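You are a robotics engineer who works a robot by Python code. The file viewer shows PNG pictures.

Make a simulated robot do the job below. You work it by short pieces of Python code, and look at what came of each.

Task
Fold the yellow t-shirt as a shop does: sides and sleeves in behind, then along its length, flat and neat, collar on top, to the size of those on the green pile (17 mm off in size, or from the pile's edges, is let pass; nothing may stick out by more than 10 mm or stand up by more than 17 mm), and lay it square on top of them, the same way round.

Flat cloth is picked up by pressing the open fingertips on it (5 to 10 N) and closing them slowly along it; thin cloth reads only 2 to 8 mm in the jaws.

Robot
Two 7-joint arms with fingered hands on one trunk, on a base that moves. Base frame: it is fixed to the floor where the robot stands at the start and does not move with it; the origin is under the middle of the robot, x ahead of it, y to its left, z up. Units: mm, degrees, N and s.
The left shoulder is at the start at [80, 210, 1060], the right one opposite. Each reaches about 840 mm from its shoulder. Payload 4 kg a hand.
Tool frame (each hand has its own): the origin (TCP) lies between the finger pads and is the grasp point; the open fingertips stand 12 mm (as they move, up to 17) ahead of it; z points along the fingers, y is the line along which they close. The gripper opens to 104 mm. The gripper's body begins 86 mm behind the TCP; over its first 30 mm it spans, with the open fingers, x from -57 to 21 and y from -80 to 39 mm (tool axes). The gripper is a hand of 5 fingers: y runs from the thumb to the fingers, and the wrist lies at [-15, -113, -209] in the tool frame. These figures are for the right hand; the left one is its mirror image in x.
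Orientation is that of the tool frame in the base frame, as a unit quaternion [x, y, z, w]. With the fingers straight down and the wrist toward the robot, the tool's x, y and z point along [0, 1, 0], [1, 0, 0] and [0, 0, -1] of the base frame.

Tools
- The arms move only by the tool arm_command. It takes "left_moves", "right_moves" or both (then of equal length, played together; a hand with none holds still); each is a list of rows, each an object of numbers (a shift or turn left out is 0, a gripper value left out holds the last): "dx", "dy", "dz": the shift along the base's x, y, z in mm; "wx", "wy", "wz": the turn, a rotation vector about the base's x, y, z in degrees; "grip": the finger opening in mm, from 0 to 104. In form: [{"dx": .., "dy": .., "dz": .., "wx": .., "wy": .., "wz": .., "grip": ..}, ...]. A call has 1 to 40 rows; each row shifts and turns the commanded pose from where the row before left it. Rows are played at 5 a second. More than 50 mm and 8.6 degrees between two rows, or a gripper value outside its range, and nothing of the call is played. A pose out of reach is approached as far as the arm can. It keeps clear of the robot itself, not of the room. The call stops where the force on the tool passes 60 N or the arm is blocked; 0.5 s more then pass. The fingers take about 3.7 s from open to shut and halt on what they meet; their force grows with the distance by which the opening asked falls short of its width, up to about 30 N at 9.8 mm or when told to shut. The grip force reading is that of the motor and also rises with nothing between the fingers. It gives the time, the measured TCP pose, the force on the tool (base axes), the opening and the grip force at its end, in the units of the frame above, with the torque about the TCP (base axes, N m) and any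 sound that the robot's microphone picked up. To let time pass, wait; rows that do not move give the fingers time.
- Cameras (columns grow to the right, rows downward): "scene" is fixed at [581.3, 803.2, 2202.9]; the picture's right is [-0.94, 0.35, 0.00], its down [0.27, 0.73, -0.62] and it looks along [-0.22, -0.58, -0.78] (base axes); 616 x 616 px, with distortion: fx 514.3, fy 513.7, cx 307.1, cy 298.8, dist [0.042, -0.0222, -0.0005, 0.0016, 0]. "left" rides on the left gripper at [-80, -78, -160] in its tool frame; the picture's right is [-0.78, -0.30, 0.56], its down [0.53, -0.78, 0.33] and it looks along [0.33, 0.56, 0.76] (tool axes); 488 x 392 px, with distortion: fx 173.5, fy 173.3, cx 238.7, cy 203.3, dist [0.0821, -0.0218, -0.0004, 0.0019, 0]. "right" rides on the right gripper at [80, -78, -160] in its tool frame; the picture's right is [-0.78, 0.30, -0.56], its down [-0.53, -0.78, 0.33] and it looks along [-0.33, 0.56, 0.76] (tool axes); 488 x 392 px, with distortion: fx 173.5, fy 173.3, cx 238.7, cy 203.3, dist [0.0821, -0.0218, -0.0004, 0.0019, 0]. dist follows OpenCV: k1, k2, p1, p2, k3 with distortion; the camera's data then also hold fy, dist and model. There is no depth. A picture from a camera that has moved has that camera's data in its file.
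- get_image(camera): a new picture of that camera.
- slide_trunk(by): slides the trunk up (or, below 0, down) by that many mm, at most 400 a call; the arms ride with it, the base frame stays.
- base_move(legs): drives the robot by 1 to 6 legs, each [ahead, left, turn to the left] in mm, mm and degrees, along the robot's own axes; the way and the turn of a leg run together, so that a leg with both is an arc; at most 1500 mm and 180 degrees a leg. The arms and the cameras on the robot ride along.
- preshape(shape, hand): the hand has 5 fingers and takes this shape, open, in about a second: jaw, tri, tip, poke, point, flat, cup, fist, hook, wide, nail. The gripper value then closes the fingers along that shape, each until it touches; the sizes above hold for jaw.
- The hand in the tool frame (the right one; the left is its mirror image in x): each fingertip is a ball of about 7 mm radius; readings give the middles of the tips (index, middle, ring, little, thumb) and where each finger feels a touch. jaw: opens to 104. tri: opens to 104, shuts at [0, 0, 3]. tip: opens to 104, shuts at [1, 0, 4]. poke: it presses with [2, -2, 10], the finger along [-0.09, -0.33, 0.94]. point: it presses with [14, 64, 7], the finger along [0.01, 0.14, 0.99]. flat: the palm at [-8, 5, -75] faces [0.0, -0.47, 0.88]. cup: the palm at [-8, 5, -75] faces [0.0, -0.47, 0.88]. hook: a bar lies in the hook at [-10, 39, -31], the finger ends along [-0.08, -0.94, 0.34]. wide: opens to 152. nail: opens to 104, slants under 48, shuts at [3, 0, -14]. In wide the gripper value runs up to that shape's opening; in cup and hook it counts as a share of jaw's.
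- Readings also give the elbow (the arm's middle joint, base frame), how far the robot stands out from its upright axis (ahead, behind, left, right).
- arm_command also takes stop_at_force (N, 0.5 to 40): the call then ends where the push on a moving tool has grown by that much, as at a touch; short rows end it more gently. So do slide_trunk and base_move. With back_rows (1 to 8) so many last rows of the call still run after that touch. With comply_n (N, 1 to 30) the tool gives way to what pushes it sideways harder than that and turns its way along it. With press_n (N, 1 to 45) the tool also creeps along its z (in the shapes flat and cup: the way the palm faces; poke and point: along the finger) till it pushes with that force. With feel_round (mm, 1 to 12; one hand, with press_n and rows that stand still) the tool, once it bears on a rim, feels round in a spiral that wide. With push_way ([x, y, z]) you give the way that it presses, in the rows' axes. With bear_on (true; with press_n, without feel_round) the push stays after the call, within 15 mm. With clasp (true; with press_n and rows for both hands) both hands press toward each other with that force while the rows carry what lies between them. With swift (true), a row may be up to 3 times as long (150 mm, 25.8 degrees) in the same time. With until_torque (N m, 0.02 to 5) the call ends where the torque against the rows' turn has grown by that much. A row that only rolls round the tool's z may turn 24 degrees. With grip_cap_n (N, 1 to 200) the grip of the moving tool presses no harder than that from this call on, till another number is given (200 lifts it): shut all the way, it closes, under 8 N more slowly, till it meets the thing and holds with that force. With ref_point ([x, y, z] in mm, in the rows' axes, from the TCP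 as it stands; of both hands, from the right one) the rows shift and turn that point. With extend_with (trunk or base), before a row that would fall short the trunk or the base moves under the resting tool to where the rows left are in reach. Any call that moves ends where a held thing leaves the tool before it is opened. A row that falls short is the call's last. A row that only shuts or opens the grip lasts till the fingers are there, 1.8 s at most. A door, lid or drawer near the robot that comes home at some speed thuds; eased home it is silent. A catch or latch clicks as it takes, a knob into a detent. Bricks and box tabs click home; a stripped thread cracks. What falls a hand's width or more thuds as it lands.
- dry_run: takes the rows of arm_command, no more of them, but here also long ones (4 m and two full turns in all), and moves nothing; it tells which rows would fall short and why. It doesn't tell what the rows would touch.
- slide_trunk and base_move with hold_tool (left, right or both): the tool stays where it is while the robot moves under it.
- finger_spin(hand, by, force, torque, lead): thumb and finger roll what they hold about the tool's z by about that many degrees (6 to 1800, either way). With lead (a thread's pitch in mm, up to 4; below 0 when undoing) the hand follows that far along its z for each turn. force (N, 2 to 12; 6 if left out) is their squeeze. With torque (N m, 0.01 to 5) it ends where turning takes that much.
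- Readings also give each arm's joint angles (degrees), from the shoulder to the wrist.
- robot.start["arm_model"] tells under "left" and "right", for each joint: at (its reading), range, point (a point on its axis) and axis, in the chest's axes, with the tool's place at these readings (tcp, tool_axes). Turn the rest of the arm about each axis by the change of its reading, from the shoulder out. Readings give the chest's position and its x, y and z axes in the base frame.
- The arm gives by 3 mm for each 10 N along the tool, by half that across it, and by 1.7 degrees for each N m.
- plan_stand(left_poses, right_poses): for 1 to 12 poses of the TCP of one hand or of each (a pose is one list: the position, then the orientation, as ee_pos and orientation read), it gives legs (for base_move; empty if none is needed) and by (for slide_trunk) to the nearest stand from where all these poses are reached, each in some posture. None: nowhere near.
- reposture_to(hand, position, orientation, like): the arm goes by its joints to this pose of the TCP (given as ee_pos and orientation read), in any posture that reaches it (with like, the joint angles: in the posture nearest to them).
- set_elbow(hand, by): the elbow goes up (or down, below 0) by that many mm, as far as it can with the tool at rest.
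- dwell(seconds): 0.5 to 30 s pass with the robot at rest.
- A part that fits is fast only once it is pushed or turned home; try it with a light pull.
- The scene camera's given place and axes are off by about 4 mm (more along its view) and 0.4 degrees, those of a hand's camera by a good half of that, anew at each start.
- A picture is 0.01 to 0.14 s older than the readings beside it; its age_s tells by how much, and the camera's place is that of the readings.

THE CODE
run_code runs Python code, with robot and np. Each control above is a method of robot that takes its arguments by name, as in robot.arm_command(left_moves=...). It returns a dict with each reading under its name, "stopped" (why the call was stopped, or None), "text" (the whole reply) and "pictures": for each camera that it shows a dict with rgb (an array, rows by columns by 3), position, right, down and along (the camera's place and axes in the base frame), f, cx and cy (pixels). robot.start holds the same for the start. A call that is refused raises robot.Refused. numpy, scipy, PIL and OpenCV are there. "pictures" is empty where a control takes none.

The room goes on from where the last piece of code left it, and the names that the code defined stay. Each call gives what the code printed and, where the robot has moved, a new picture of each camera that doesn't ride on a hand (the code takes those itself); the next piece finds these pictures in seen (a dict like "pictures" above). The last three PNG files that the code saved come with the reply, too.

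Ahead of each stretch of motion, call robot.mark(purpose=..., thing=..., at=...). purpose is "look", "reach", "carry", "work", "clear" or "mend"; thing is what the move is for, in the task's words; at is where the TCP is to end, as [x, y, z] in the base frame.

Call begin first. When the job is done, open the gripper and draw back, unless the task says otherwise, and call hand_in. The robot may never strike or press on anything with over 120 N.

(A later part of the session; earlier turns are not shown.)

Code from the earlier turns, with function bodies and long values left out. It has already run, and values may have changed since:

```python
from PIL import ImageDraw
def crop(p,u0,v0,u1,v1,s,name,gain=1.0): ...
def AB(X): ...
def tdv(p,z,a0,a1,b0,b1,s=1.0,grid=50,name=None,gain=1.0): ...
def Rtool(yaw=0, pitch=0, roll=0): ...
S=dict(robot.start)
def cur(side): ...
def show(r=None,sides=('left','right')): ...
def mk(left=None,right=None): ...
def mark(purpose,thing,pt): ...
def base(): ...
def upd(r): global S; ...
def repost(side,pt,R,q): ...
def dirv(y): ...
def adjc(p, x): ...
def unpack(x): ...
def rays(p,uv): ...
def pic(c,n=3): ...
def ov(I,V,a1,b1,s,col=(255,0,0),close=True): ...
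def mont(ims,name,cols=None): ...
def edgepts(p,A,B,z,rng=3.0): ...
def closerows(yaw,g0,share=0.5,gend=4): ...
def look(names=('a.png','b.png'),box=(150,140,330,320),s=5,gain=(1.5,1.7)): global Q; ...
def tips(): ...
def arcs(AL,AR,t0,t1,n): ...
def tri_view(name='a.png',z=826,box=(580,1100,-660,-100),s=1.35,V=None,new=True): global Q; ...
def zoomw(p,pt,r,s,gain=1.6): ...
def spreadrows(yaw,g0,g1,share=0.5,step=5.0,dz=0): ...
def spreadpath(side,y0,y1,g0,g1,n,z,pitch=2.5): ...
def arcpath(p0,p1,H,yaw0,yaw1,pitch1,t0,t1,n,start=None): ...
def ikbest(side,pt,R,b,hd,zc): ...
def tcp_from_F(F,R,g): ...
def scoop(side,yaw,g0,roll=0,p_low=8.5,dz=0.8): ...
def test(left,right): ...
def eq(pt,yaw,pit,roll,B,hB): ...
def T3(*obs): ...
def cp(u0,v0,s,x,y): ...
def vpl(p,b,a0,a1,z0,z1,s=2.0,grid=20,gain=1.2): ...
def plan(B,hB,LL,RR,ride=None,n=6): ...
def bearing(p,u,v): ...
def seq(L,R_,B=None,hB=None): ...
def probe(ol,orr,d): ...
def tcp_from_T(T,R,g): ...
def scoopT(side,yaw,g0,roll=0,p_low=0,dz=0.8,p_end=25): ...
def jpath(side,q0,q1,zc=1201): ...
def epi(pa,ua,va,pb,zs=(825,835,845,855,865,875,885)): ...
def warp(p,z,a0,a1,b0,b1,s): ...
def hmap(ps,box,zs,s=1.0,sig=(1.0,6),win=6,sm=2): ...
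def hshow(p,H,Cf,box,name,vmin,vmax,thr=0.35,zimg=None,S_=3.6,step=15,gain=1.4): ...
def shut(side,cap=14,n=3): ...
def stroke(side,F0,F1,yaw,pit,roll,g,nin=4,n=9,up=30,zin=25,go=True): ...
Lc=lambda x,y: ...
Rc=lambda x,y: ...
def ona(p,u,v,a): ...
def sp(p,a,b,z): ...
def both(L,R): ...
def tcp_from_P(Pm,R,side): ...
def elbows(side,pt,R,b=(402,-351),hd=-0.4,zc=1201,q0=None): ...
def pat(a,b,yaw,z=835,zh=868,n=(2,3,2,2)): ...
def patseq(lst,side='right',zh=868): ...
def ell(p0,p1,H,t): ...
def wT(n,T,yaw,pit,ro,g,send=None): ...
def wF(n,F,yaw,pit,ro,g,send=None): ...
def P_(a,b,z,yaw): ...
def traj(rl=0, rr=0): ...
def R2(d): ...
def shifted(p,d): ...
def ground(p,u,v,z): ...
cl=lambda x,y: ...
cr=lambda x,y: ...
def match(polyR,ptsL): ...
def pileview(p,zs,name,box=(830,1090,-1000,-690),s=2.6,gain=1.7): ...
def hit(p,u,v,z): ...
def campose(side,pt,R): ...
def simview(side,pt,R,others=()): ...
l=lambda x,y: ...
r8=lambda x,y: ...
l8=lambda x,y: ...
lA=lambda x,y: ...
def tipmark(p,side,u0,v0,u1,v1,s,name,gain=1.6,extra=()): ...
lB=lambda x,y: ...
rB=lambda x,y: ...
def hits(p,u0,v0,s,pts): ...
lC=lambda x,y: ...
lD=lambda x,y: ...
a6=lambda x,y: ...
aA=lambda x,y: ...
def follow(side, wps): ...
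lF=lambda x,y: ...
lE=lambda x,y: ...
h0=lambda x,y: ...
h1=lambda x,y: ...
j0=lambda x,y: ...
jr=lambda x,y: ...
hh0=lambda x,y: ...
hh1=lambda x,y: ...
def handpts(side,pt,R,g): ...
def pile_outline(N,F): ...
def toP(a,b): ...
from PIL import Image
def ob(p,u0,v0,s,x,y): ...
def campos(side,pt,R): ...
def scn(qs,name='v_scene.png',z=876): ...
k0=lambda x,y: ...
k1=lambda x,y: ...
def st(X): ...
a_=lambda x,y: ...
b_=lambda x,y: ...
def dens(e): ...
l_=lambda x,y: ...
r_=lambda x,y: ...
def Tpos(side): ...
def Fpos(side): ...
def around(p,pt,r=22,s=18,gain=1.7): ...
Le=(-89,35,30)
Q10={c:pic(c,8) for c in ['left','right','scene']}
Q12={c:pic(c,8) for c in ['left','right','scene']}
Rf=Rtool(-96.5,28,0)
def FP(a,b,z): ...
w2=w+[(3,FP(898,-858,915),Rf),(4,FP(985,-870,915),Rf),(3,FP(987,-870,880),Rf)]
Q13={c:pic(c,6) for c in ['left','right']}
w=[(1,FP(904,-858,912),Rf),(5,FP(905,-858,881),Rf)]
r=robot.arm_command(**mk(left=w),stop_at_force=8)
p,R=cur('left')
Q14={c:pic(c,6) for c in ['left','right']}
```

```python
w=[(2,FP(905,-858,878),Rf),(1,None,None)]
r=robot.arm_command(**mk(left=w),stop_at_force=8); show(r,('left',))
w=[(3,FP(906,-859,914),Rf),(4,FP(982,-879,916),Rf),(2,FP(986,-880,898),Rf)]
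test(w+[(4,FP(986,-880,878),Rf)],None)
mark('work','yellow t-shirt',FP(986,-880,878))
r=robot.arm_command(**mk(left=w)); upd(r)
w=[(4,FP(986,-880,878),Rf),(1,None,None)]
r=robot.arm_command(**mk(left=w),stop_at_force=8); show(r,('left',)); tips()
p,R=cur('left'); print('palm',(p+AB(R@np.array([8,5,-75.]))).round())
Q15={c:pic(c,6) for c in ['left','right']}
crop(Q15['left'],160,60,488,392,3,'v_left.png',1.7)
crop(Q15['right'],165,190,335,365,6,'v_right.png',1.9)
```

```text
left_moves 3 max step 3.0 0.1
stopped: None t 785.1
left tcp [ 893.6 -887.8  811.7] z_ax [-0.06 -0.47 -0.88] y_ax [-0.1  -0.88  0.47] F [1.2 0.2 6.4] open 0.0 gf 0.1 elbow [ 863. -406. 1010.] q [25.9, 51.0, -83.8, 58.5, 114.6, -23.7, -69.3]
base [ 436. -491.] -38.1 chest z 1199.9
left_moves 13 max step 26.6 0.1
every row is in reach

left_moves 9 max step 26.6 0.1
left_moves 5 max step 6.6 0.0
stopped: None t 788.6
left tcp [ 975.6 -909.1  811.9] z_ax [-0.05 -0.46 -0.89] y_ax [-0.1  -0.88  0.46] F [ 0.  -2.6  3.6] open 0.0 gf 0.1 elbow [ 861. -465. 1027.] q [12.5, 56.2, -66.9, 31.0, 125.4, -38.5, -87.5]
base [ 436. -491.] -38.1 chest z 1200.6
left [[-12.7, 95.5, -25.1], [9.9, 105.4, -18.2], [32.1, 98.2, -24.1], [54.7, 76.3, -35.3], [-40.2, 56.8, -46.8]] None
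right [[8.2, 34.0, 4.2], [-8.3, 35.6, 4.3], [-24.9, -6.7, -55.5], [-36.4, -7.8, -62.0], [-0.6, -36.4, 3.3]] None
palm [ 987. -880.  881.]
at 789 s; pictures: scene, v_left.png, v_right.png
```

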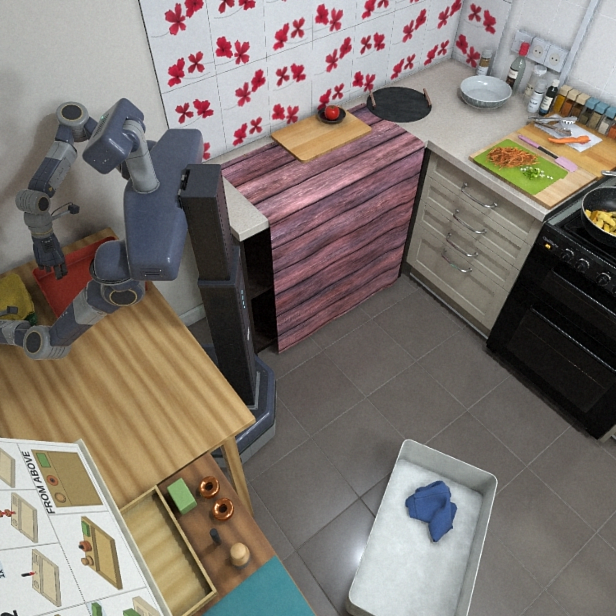

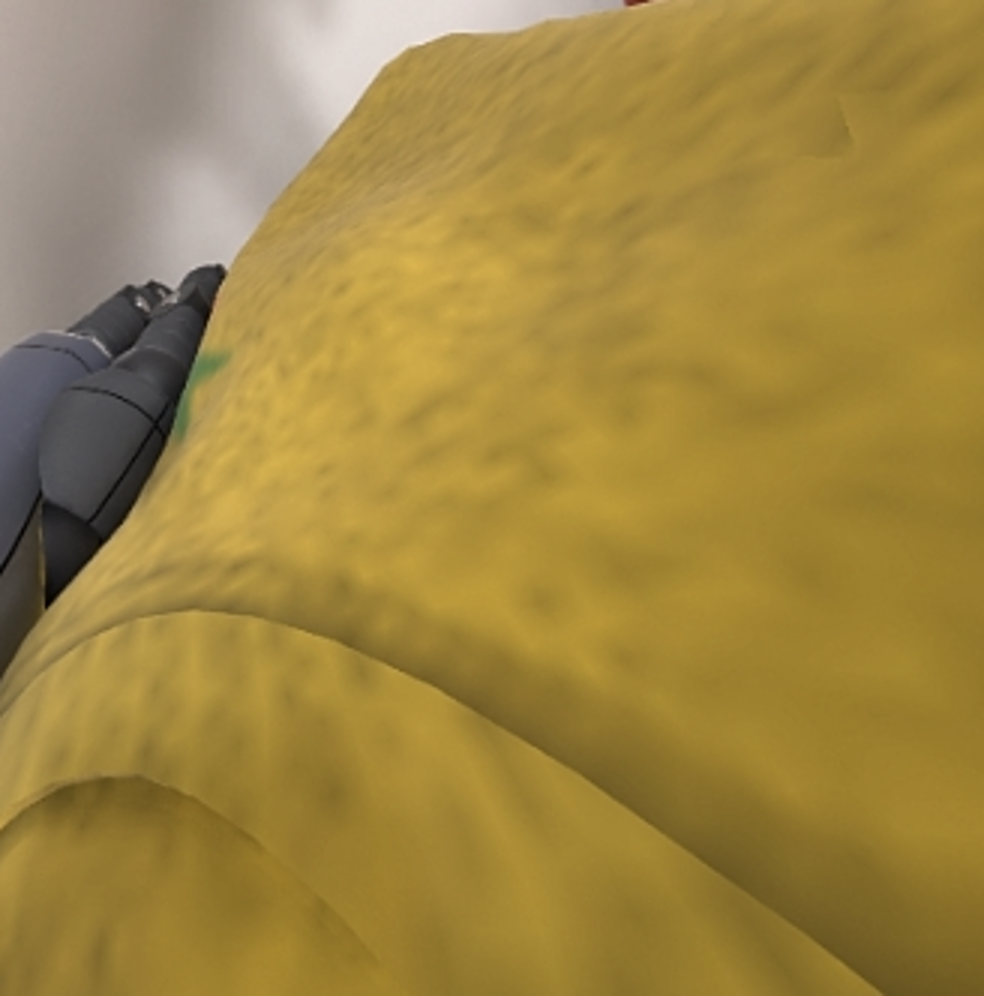

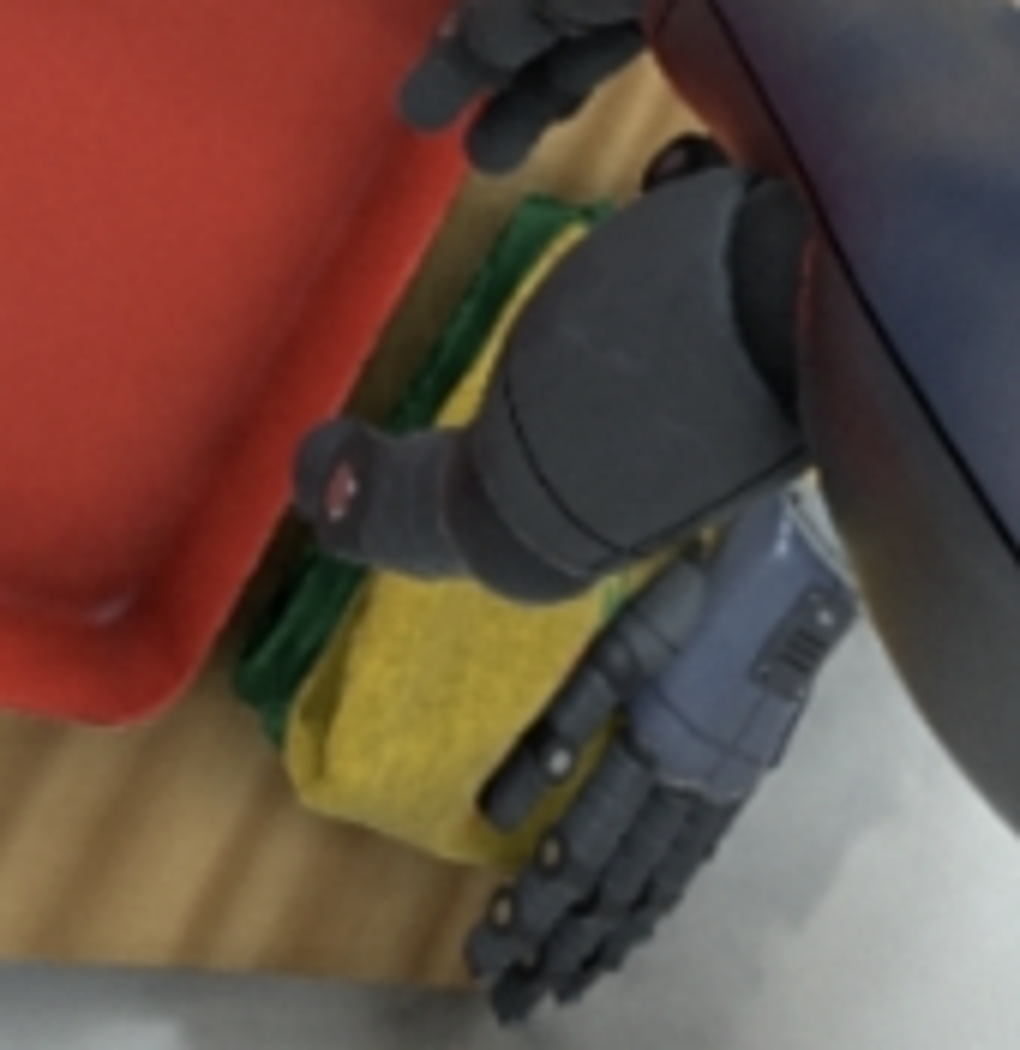

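```python
w=[(3,FP(986,-880,918),Rf),(3,(985,-885,940),Rtool(-95,26,3)),(3,(935,-860,952),Rtool(-94,22,2))]
k=mk(left=w)
mark('clear','yellow t-shirt',w[-1][1])
r=robot.arm_command(left_moves=k['left_moves'][:6]); upd(r)
Q16={c:pic(c,8) for c in ['left']}
r=robot.arm_command(left_moves=k['left_moves'][6:]); show(r,('left',))
Q17={c:pic(c,8) for c in ['left','right','scene']}
print(AB(Q16['left']['position']).round(),AB(Q17['left']['position']).round())
crop(Q16['left'],220,110,480,392,4,'v_left.png',1.7)
mont([Image.fromarray(np.clip(q['right']['rgb'][200:365,185:335]*1.9,0,255).astype(np.uint8)).resize((750,825),Image.BICUBIC) for q in (Q12,Q17)],'v_right.png',2)
box=(830,1070,-990,-710)
H,Cf=hmap([Q16['left'],Q17['left']],box,np.arange(855,920,1.0),win=5)
hshow(Q16['left'],H,Cf,box,'v_scene.png',855,910,zimg=888,S_=3.2,step=15)
```

```text
left_moves 9 max step 39.7 1.4
stopped: None t 791.5
left tcp [ 934.5 -859.3  949.5] z_ax [ 0.01 -0.38 -0.92] y_ax [-0.08 -0.92  0.38] F [ 0.6  0.1 -1.8] open 0.0 gf 0.0 elbow [ 928. -378. 1148.] q [33.8, 79.5, -97.0, 75.4, 106.8, -23.8, -32.2]
base [ 436. -491.] -38.1 chest z 1200.4
[ 912. -742. 1044.] [ 860. -726. 1065.]
at 791 s; pictures: scene, v_left.png, v_right.png, v_scene.png
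```

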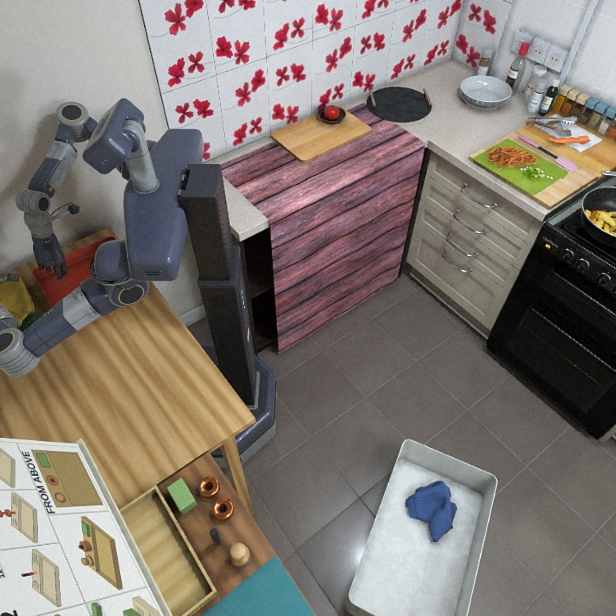

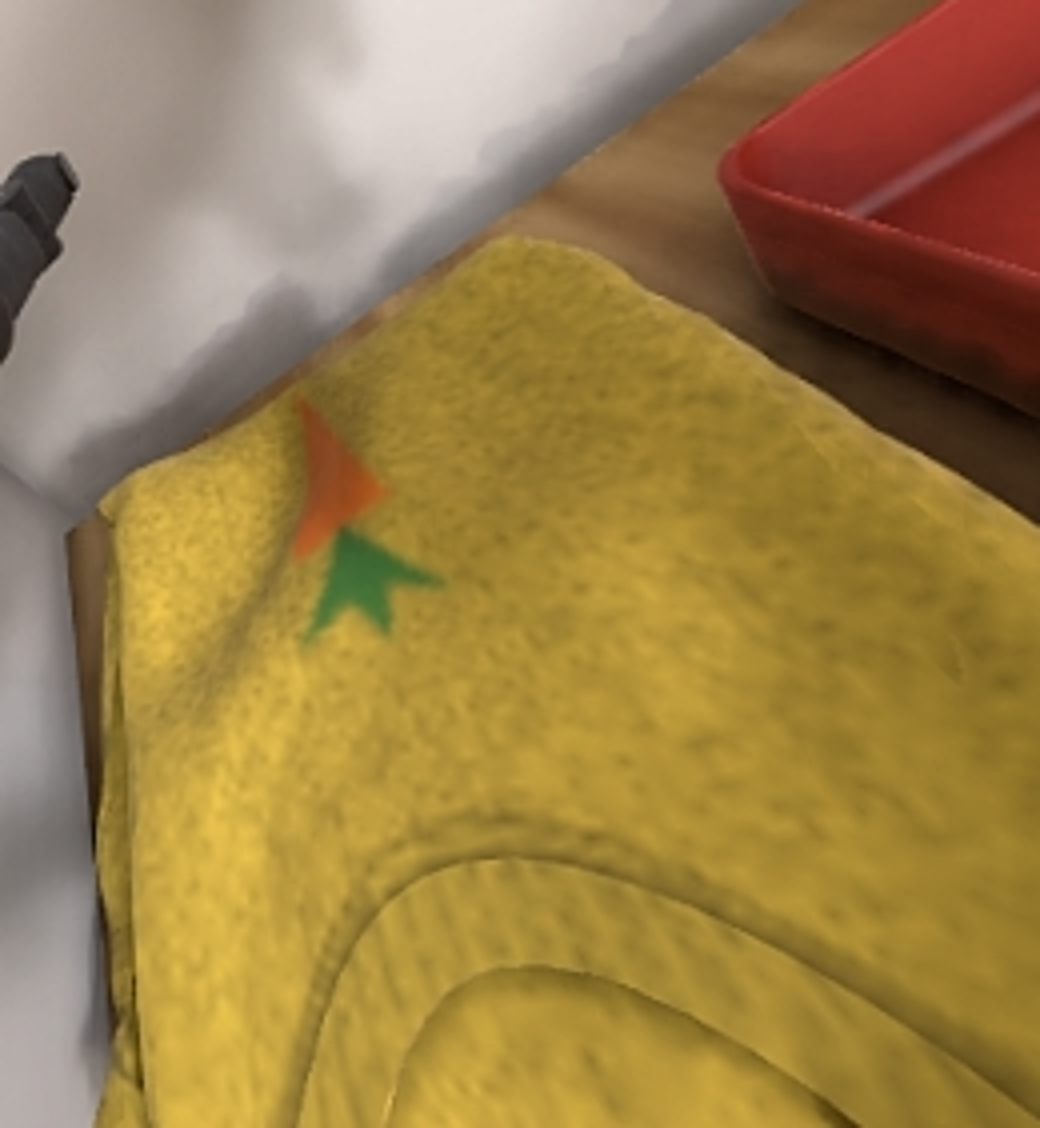

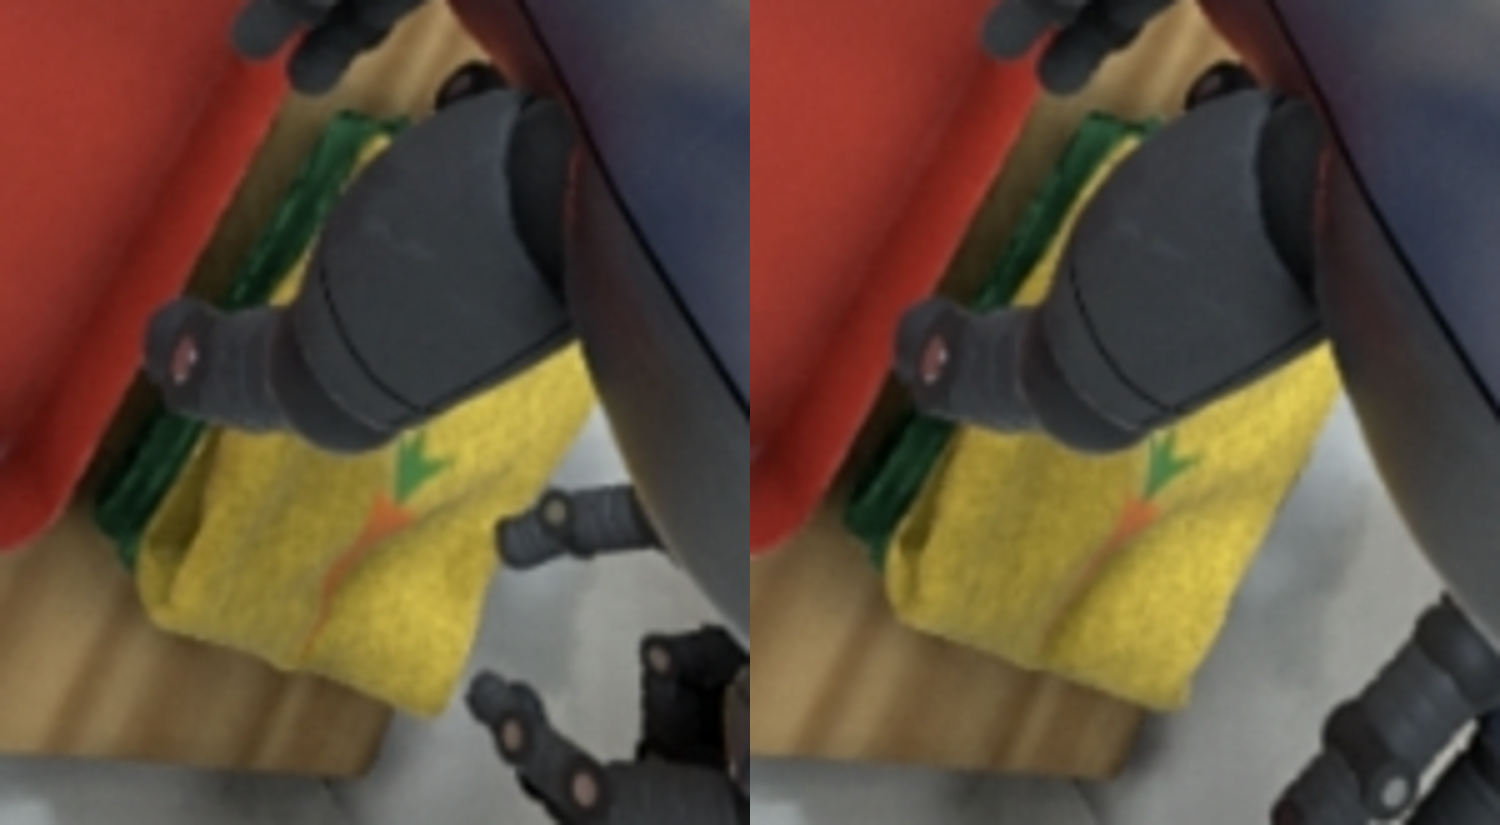

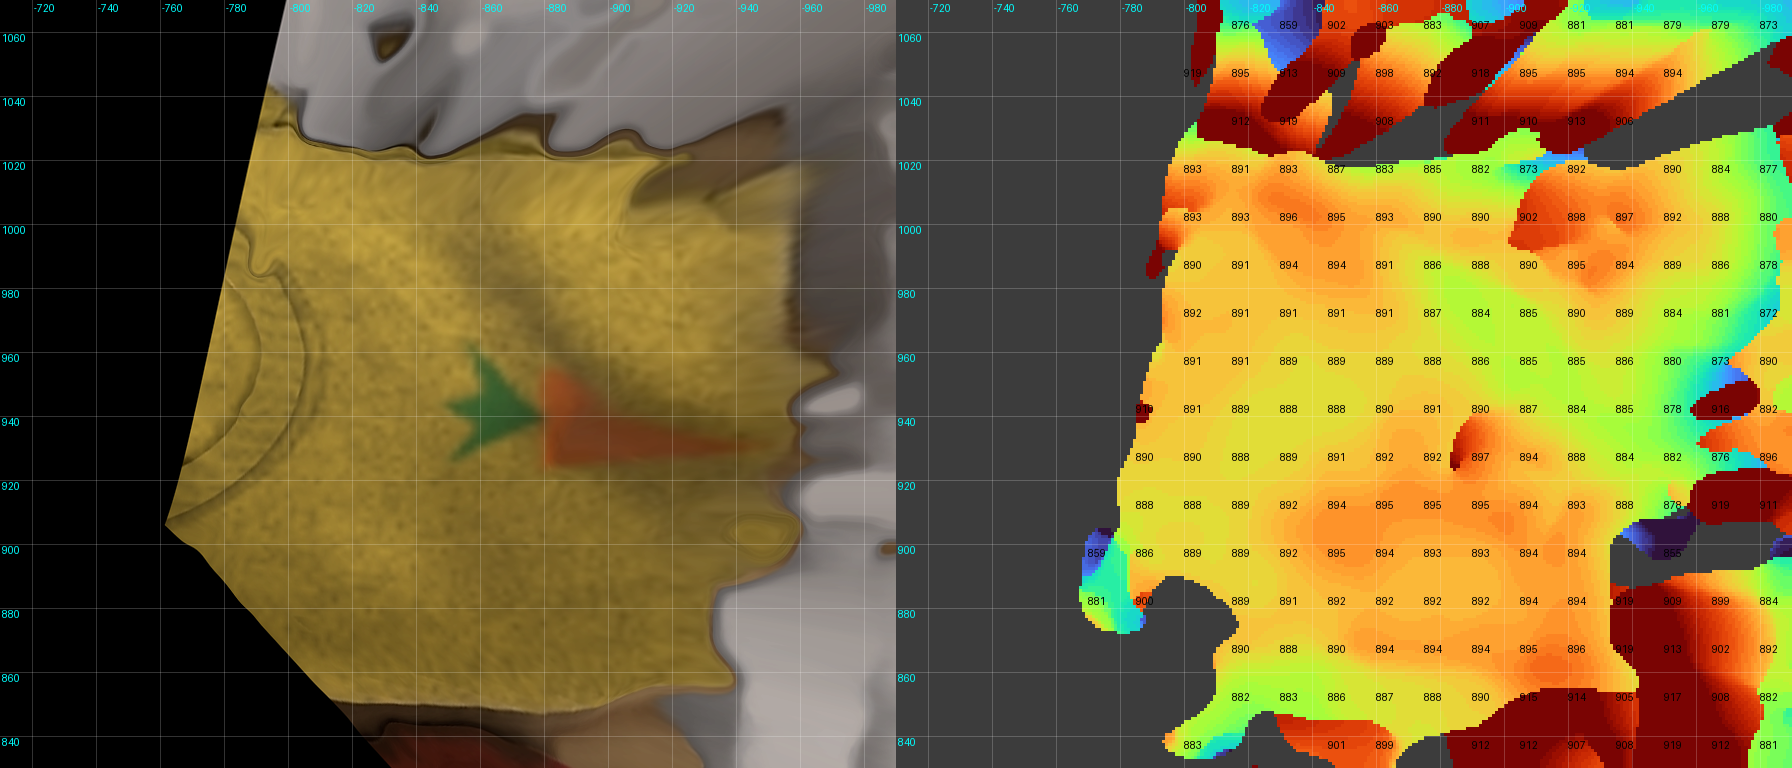

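```python
w=[(5,(985,-760,950),Rtool(-90,24,4))]
mark('clear','yellow t-shirt',w[-1][1])
r=robot.arm_command(**mk(left=w)); show(r,('left',))
Q18={c:pic(c,10) for c in ['left','right','scene']}
print(AB(Q18['left']['position']).round())
crop(Q18['left'],235,80,475,300,5,'v_left.png',1.7)
ims=[]
for z in (874,882,890):
    for q in (Q16,Q18):
        I=tdv(q['left'],z,990,1065,-980,-740,3.4,grid=20,gain=1.6); ImageDraw.Draw(I).text((40,20),'z=%d'%z); ims.append(I)
mont(ims,'v_scene.png',2)
ims=[]
for z in (868,878,888):
    for p in (Q17['left'],Q18['left'],Q18['scene']):
        I=tdv(p,z,820,900,-980,-730,2.4,grid=20,gain=1.6); ImageDraw.Draw(I).text((40,20),'z=%d'%z); ims.append(I)
mont(ims,'v_right.png',3)
```

```text
left_moves 5 max step 27.6 0.9
stopped: None t 793.1
left tcp [ 985.4 -759.8  950.2] z_ax [ 0.06 -0.4  -0.91] y_ax [-0.03 -0.91  0.4 ] F [-1.  -1.9 -1.1] open 0.0 gf 0.1 elbow [ 907. -282. 1125.] q [53.2, 75.2, -94.8, 84.3, 109.1, -28.0, -43.5]
base [ 436. -491.] -38.1 chest z 1199.9
[ 898. -629. 1060.]
at 793 s; pictures: scene, v_left.png, v_scene.png, v_right.png
```

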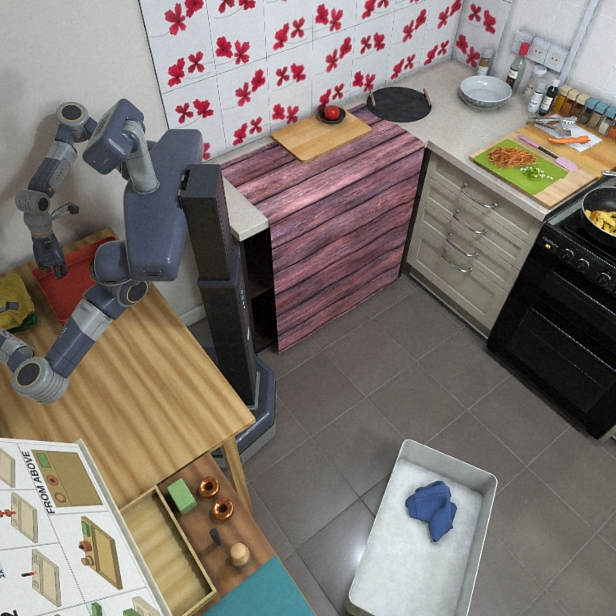

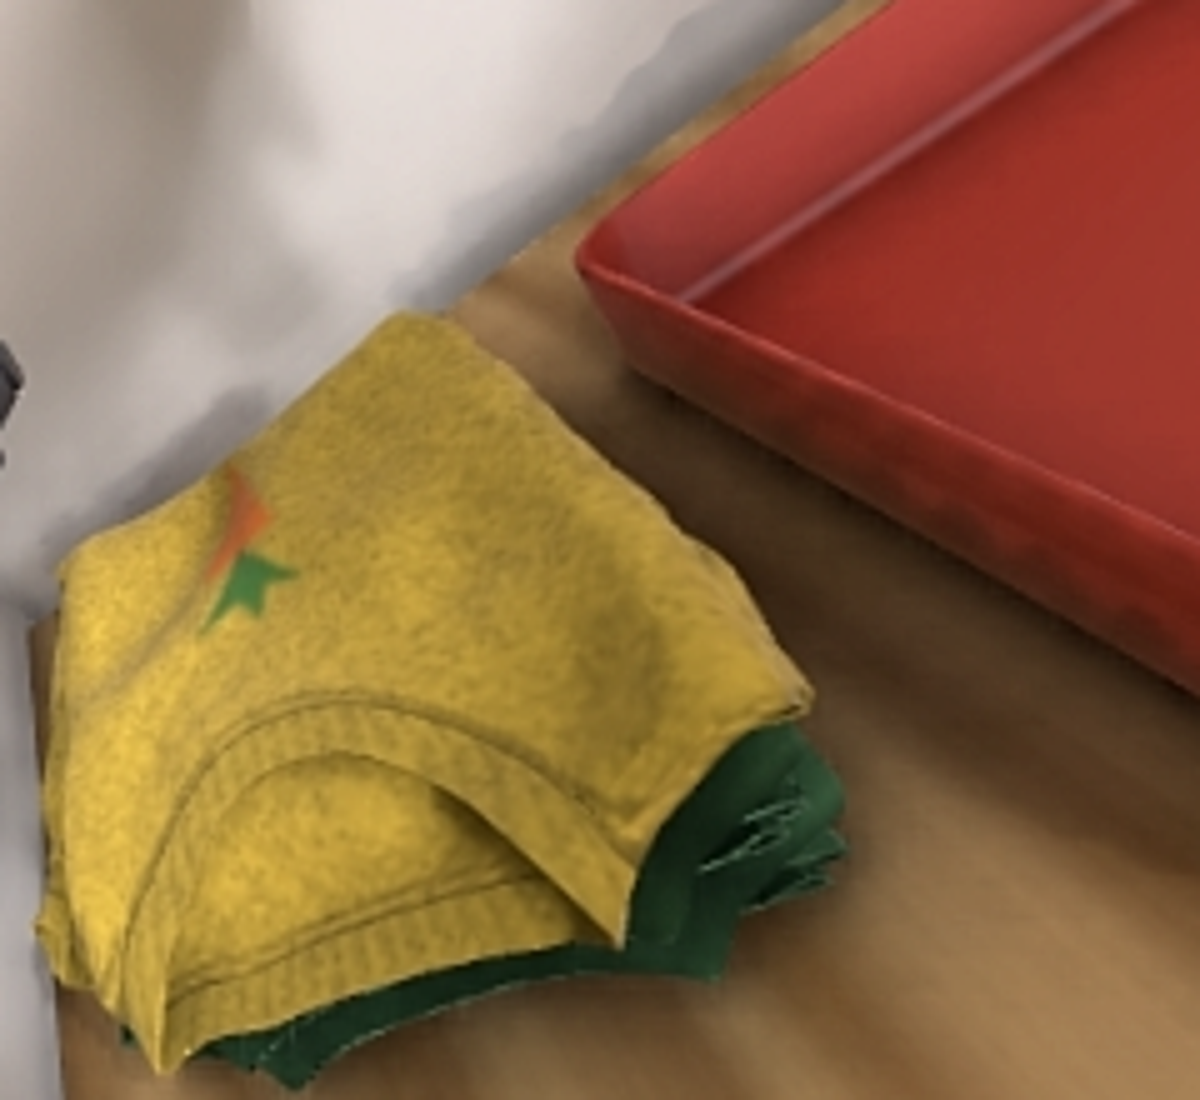

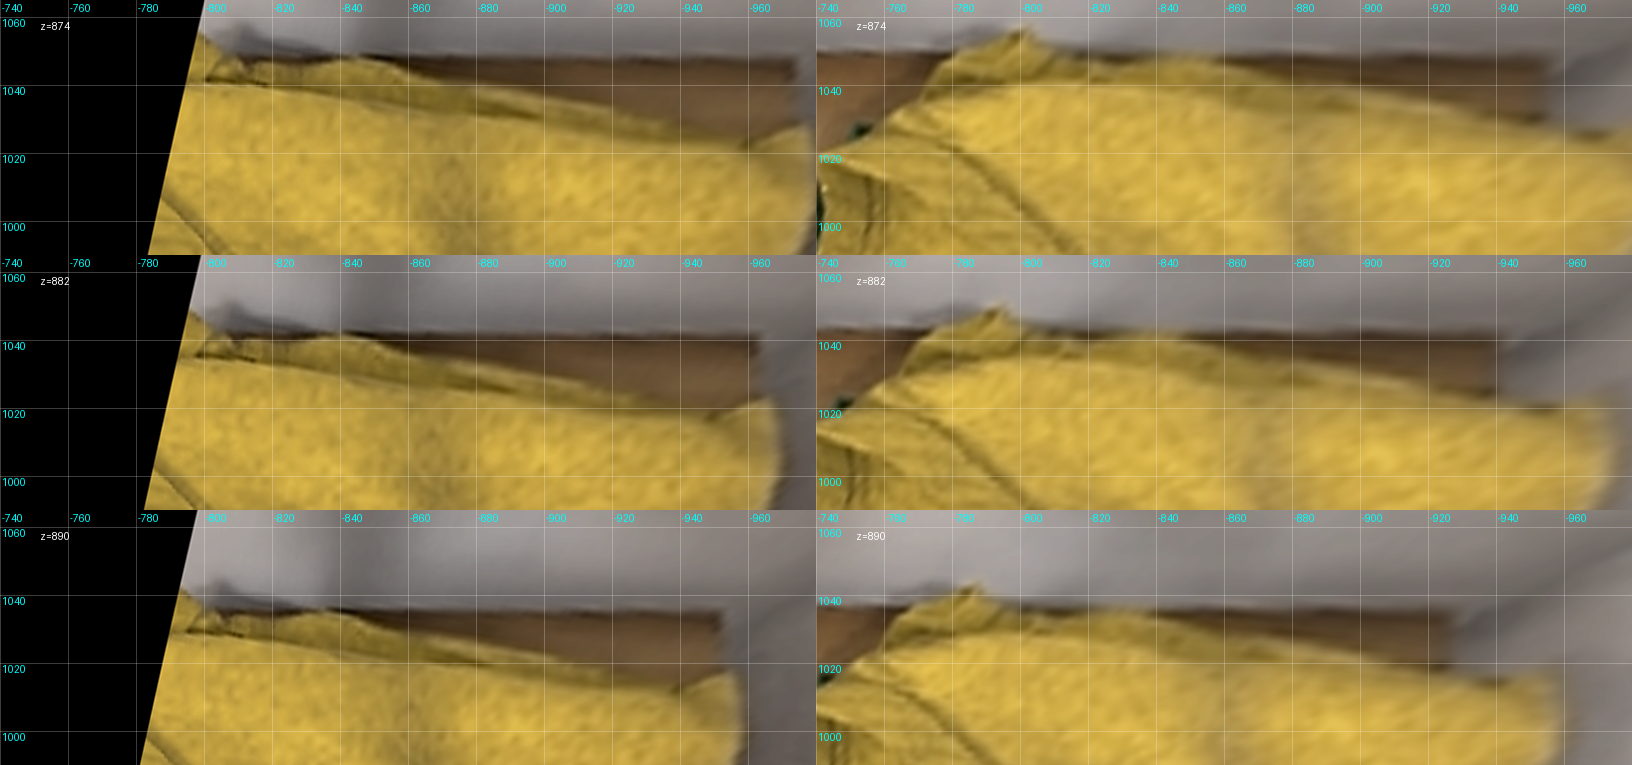

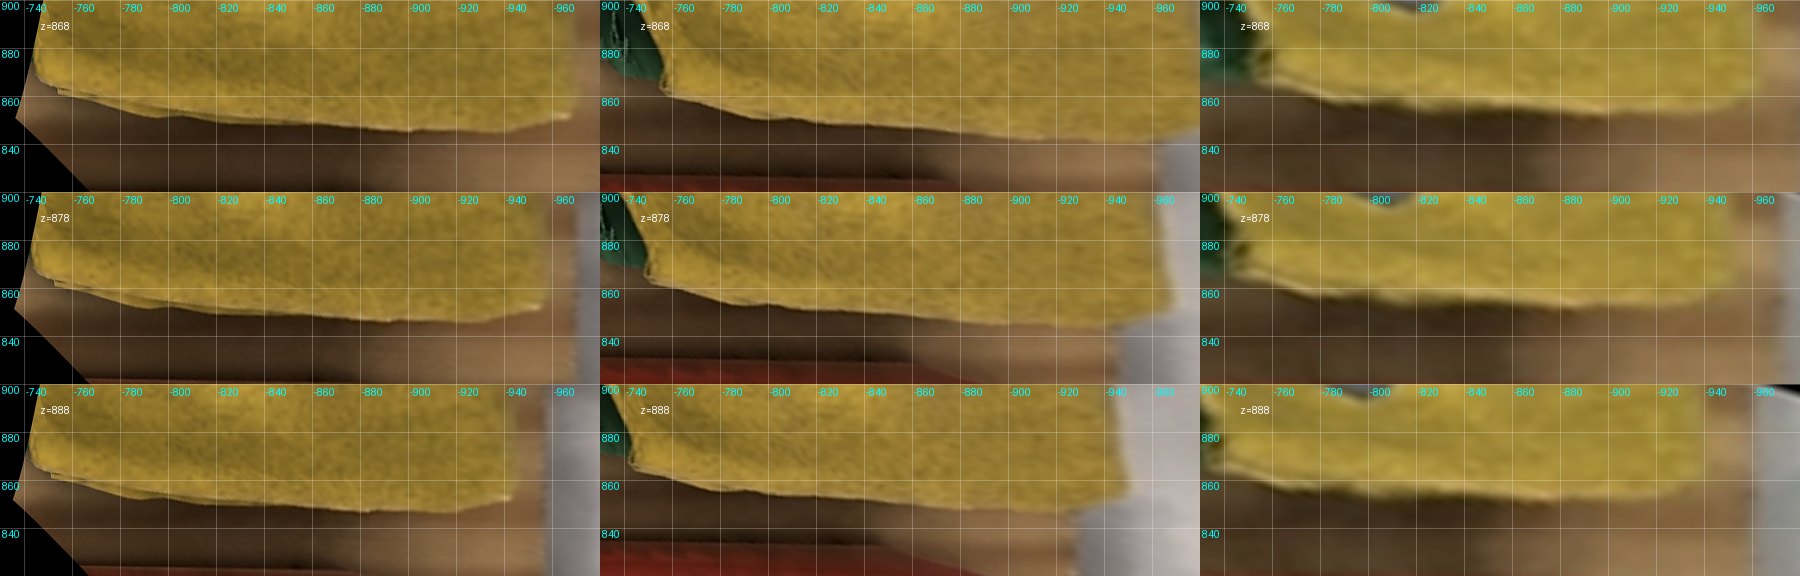

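```python
r=robot.preshape(shape='tri',hand='left'); upd(r)
R_=[wT(7,(834,-803,908),86,11,-10,78,78),wT(3,(836,-805,873),86,13,-10,78),wT(5,(858,-807,872.5),86,13,-10,78),wT(2,(841,-805,874),86,13,-10,78),wT(2,(837,-804,912),86,10,-10,78),(6,(745,-790,965),Rtool(86,-22,-10),56)]
L=[wT(9,(1050,-775,930),-89,30,22,66,66),(10,None,None),wT(6,(1064,-838,915),*Le,66)]
follow('right',R_); follow('left',L); test(L,R_)
mark('work','near edge of the yellow t-shirt',R_[2][1])
r=robot.arm_command(**mk(left=L,right=R_)); show(r); tips()
Q19={c:pic(c,8) for c in ['left','right','scene']}
scn((Q18,Q19),z=870)
tipmark(Q19['left'],['left'],200,150,400,340,5,'v_left.png',1.7)
```

```text
right q [  27.  102. -100.   97.  -72.   62.  120.] elbow/wrist end (array([ 472., -977., 1265.]), array([ 717., -815., 1200.])) min b elbow -977.0 min z 1111.0
left q [ 31.  60. -75.  59. 111. -21. -88.] elbow/wrist end (array([ 884., -384., 1045.]), array([1008., -658., 1036.])) min b elbow -384.0 min z 1045.0
left_moves 25 max step 14.8 2.1
right_moves 25 max step 26.2 5.3
every row is in reach

left_moves 25 max step 14.8 2.1
right_moves 25 max step 26.2 5.3
stopped: None t 799.7
left tcp [1052.5 -870.2  935.7] z_ax [ 0.42 -0.57 -0.71] y_ax [-0.27 -0.82  0.5 ] F [-1.  -2.  -0.5] open 65.2 gf 0.0 elbow [ 890. -379. 1047.] q [33.1, 60.1, -76.9, 61.5, 109.5, -19.3, -85.6]
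right tcp [ 745.7 -790.3  965. ] z_ax [ 0.14 -0.38 -0.91] y_ax [ 0.14  0.92 -0.37] F [-0.1 -0.2 -0.9] open 55.4 gf 0.0 elbow [ 473. -978. 1276.] q [27.6, 103.8, -101.7, 99.4, -70.5, 59.7, 120.9]
base [ 436. -491.] -38.1 chest z 1200.2
left [[-9.6, 39.1, 3.6], [8.8, 39.4, 4.5], [24.6, -6.4, -55.0], [36.0, -7.7, -62.5], [0.7, -40.6, 3.2]] None
right [[9.2, 34.9, 3.8], [-8.3, 35.6, 4.3], [-24.9, -6.7, -55.5], [-36.4, -7.8, -62.0], [-0.6, -36.4, 3.3]] None
at 800 s; pictures: scene, v_scene.png, v_left.png
```

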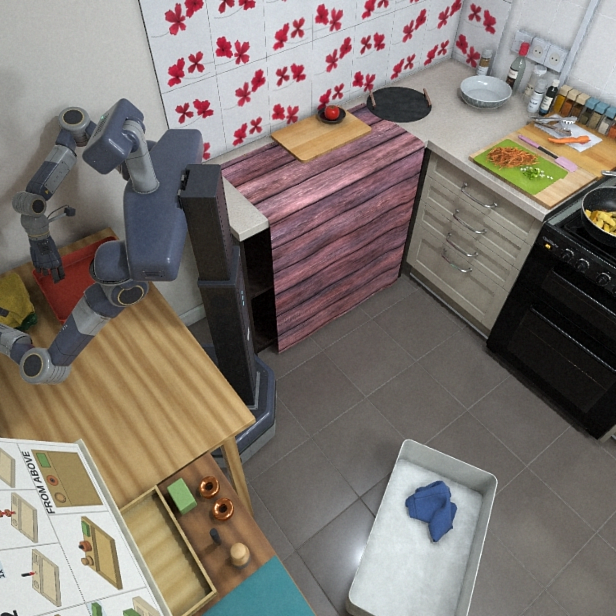

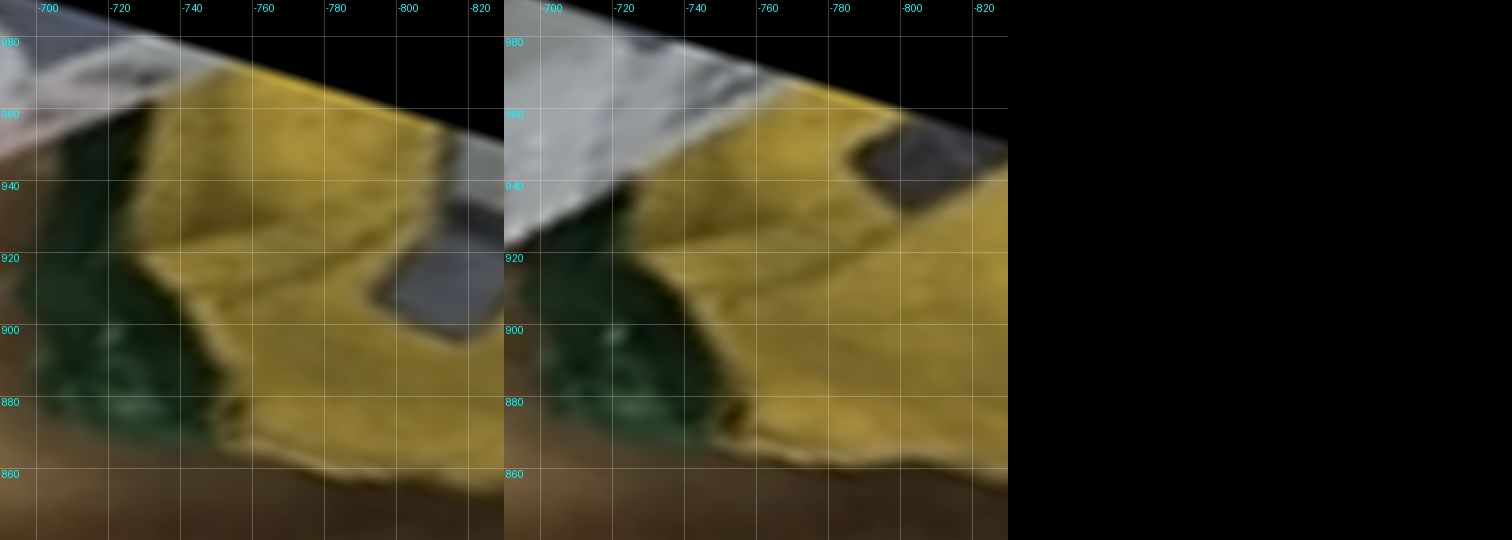

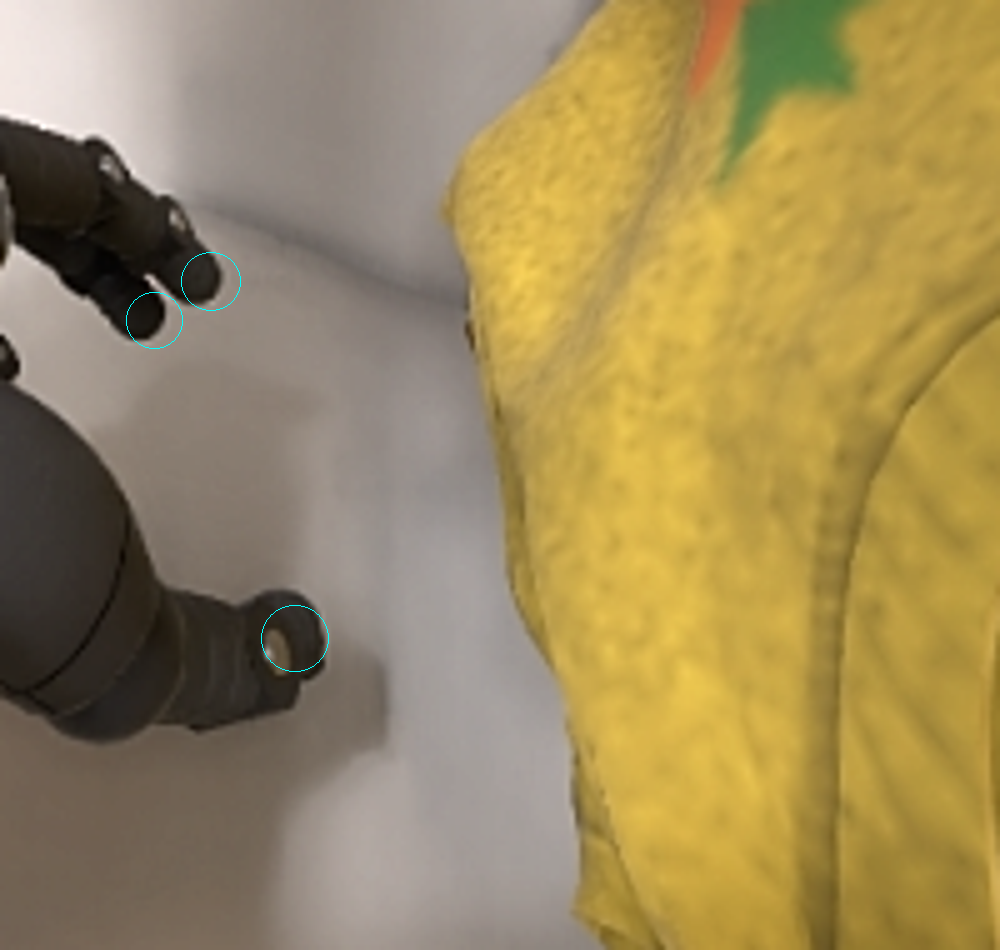

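```python
Lg=(-91,25,30)
L=[wT(4,(1064,-843,903),*Lg,98,98),wT(3,(1063,-845,879),*Lg,98),wT(6,(1035,-847,878),*Lg,98),wT(3,(1060,-842,879),*Lg,98),wT(5,(1068,-792,880),*Le,66,66),wT(7,(1036,-798,877.5),*Le,66),wT(4,(1062,-794,879),*Le,66),wT(3,(1062,-786,910),*Le,66)]
for i in (1,2): print(handpts('left',L[i][1],L[i][2],98).round().tolist(),campos('left',L[i][1],L[i][2]))
follow('left',L[:3]); test(L,None)
```

```text
[[1046.0, -947.0, 923.0, 7.0], [1031.0, -947.0, 914.0, 7.0], [1031.0, -956.0, 956.0, 11.0], [1056.0, -909.0, 948.0, 10.0], [1067.0, -897.0, 961.0, 9.0], [1056.0, -888.0, 990.0, 10.0], [1062.0, -870.0, 997.0, 0.0], [1055.0, -830.0, 1009.0, 0.0], [1063.0, -846.0, 878.0, 7.0], [1060.0, -827.0, 885.0, 11.0], [1052.0, -786.0, 920.0, 22.0], [995.0, -703.0, 1032.0, 48.0]] [ 926. -754.  958.]
[[1018.0, -949.0, 922.0, 7.0], [1003.0, -949.0, 913.0, 7.0], [1003.0, -958.0, 955.0, 11.0], [1028.0, -911.0, 947.0, 10.0], [1039.0, -899.0, 960.0, 9.0], [1028.0, -890.0, 989.0, 10.0], [1034.0, -872.0, 996.0, 0.0], [1027.0, -832.0, 1008.0, 0.0], [1035.0, -848.0, 877.0, 7.0], [1032.0, -829.0, 884.0, 11.0], [1024.0, -788.0, 919.0, 22.0], [967.0, -705.0, 1031.0, 48.0]] [ 898. -756.  957.]
left q [  24.   76. -106.   58.   97.   -4.  -45.] elbow/wrist end (array([ 915., -427., 1134.]), array([ 967., -705., 1031.])) min b elbow -427.0 min z 1061.0
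left_moves 35 max step 19.5 2.3
every row is in reach
at 800 s; pictures: scene
```

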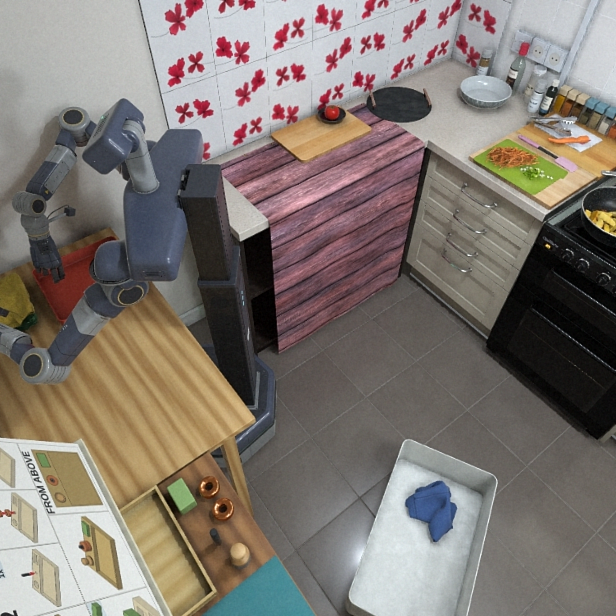

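```python
L=[wT(4,(1064,-843,905),*Lg,98,98),wT(3,(1063,-845,879),*Lg,98),wT(6,(1036,-847,878),*Lg,98),wT(4,(1066,-842,879),*Lg,98),wT(6,(1068,-792,880),*Le,66,66),wT(7,(1036,-798,877.5),*Le,66),wT(4,(1062,-794,879),*Le,66),wT(3,(1062,-786,910),*Le,66)]
mark('work','far edge of the yellow t-shirt',L[5][1])
r=robot.arm_command(**mk(left=L),stop_at_force=12); show(r,('left',)); tips()
Q20={c:pic(c,8) for c in ['left','right','scene']}
mont([around(q['left'],(1040,-805,880),40,18) for q in (Q10,Q20)],'v_left.png',2)
ims=[]
for z in (880,888):
    for q in (Q10,Q20):
        I=tdv(q['left'],z,995,1075,-900,-740,5,grid=20,gain=1.6); ImageDraw.Draw(I).text((40,20),'z=%d'%z); ims.append(I)
mont(ims,'v_scene.png',2)
scn((Q18,Q19,Q20),'v_right.png',z=850)
```

```text
left_moves 37 max step 16.1 2.3
stopped: None t 811.4
left tcp [1049.6 -818.4  932.1] z_ax [ 0.42 -0.57 -0.71] y_ax [-0.27 -0.82  0.5 ] F [ 0.7 -2.1 -0.5] open 66.2 gf 0.1 elbow [ 872. -333. 1025.] q [43.6, 55.1, -76.9, 70.5, 103.7, -23.0, -84.9]
base [ 436. -491.] -38.1 chest z 1200.5
left [[-9.6, 39.1, 3.6], [9.0, 40.3, 4.5], [24.6, -6.4, -55.0], [36.0, -7.7, -62.5], [0.7, -40.6, 3.2]] None
right [[9.2, 34.9, 3.8], [-8.3, 35.6, 4.3], [-24.9, -6.7, -55.5], [-36.4, -7.8, -62.0], [-0.6, -36.4, 3.3]] None
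at 811 s; pictures: scene, v_left.png, v_scene.png, v_right.png
```

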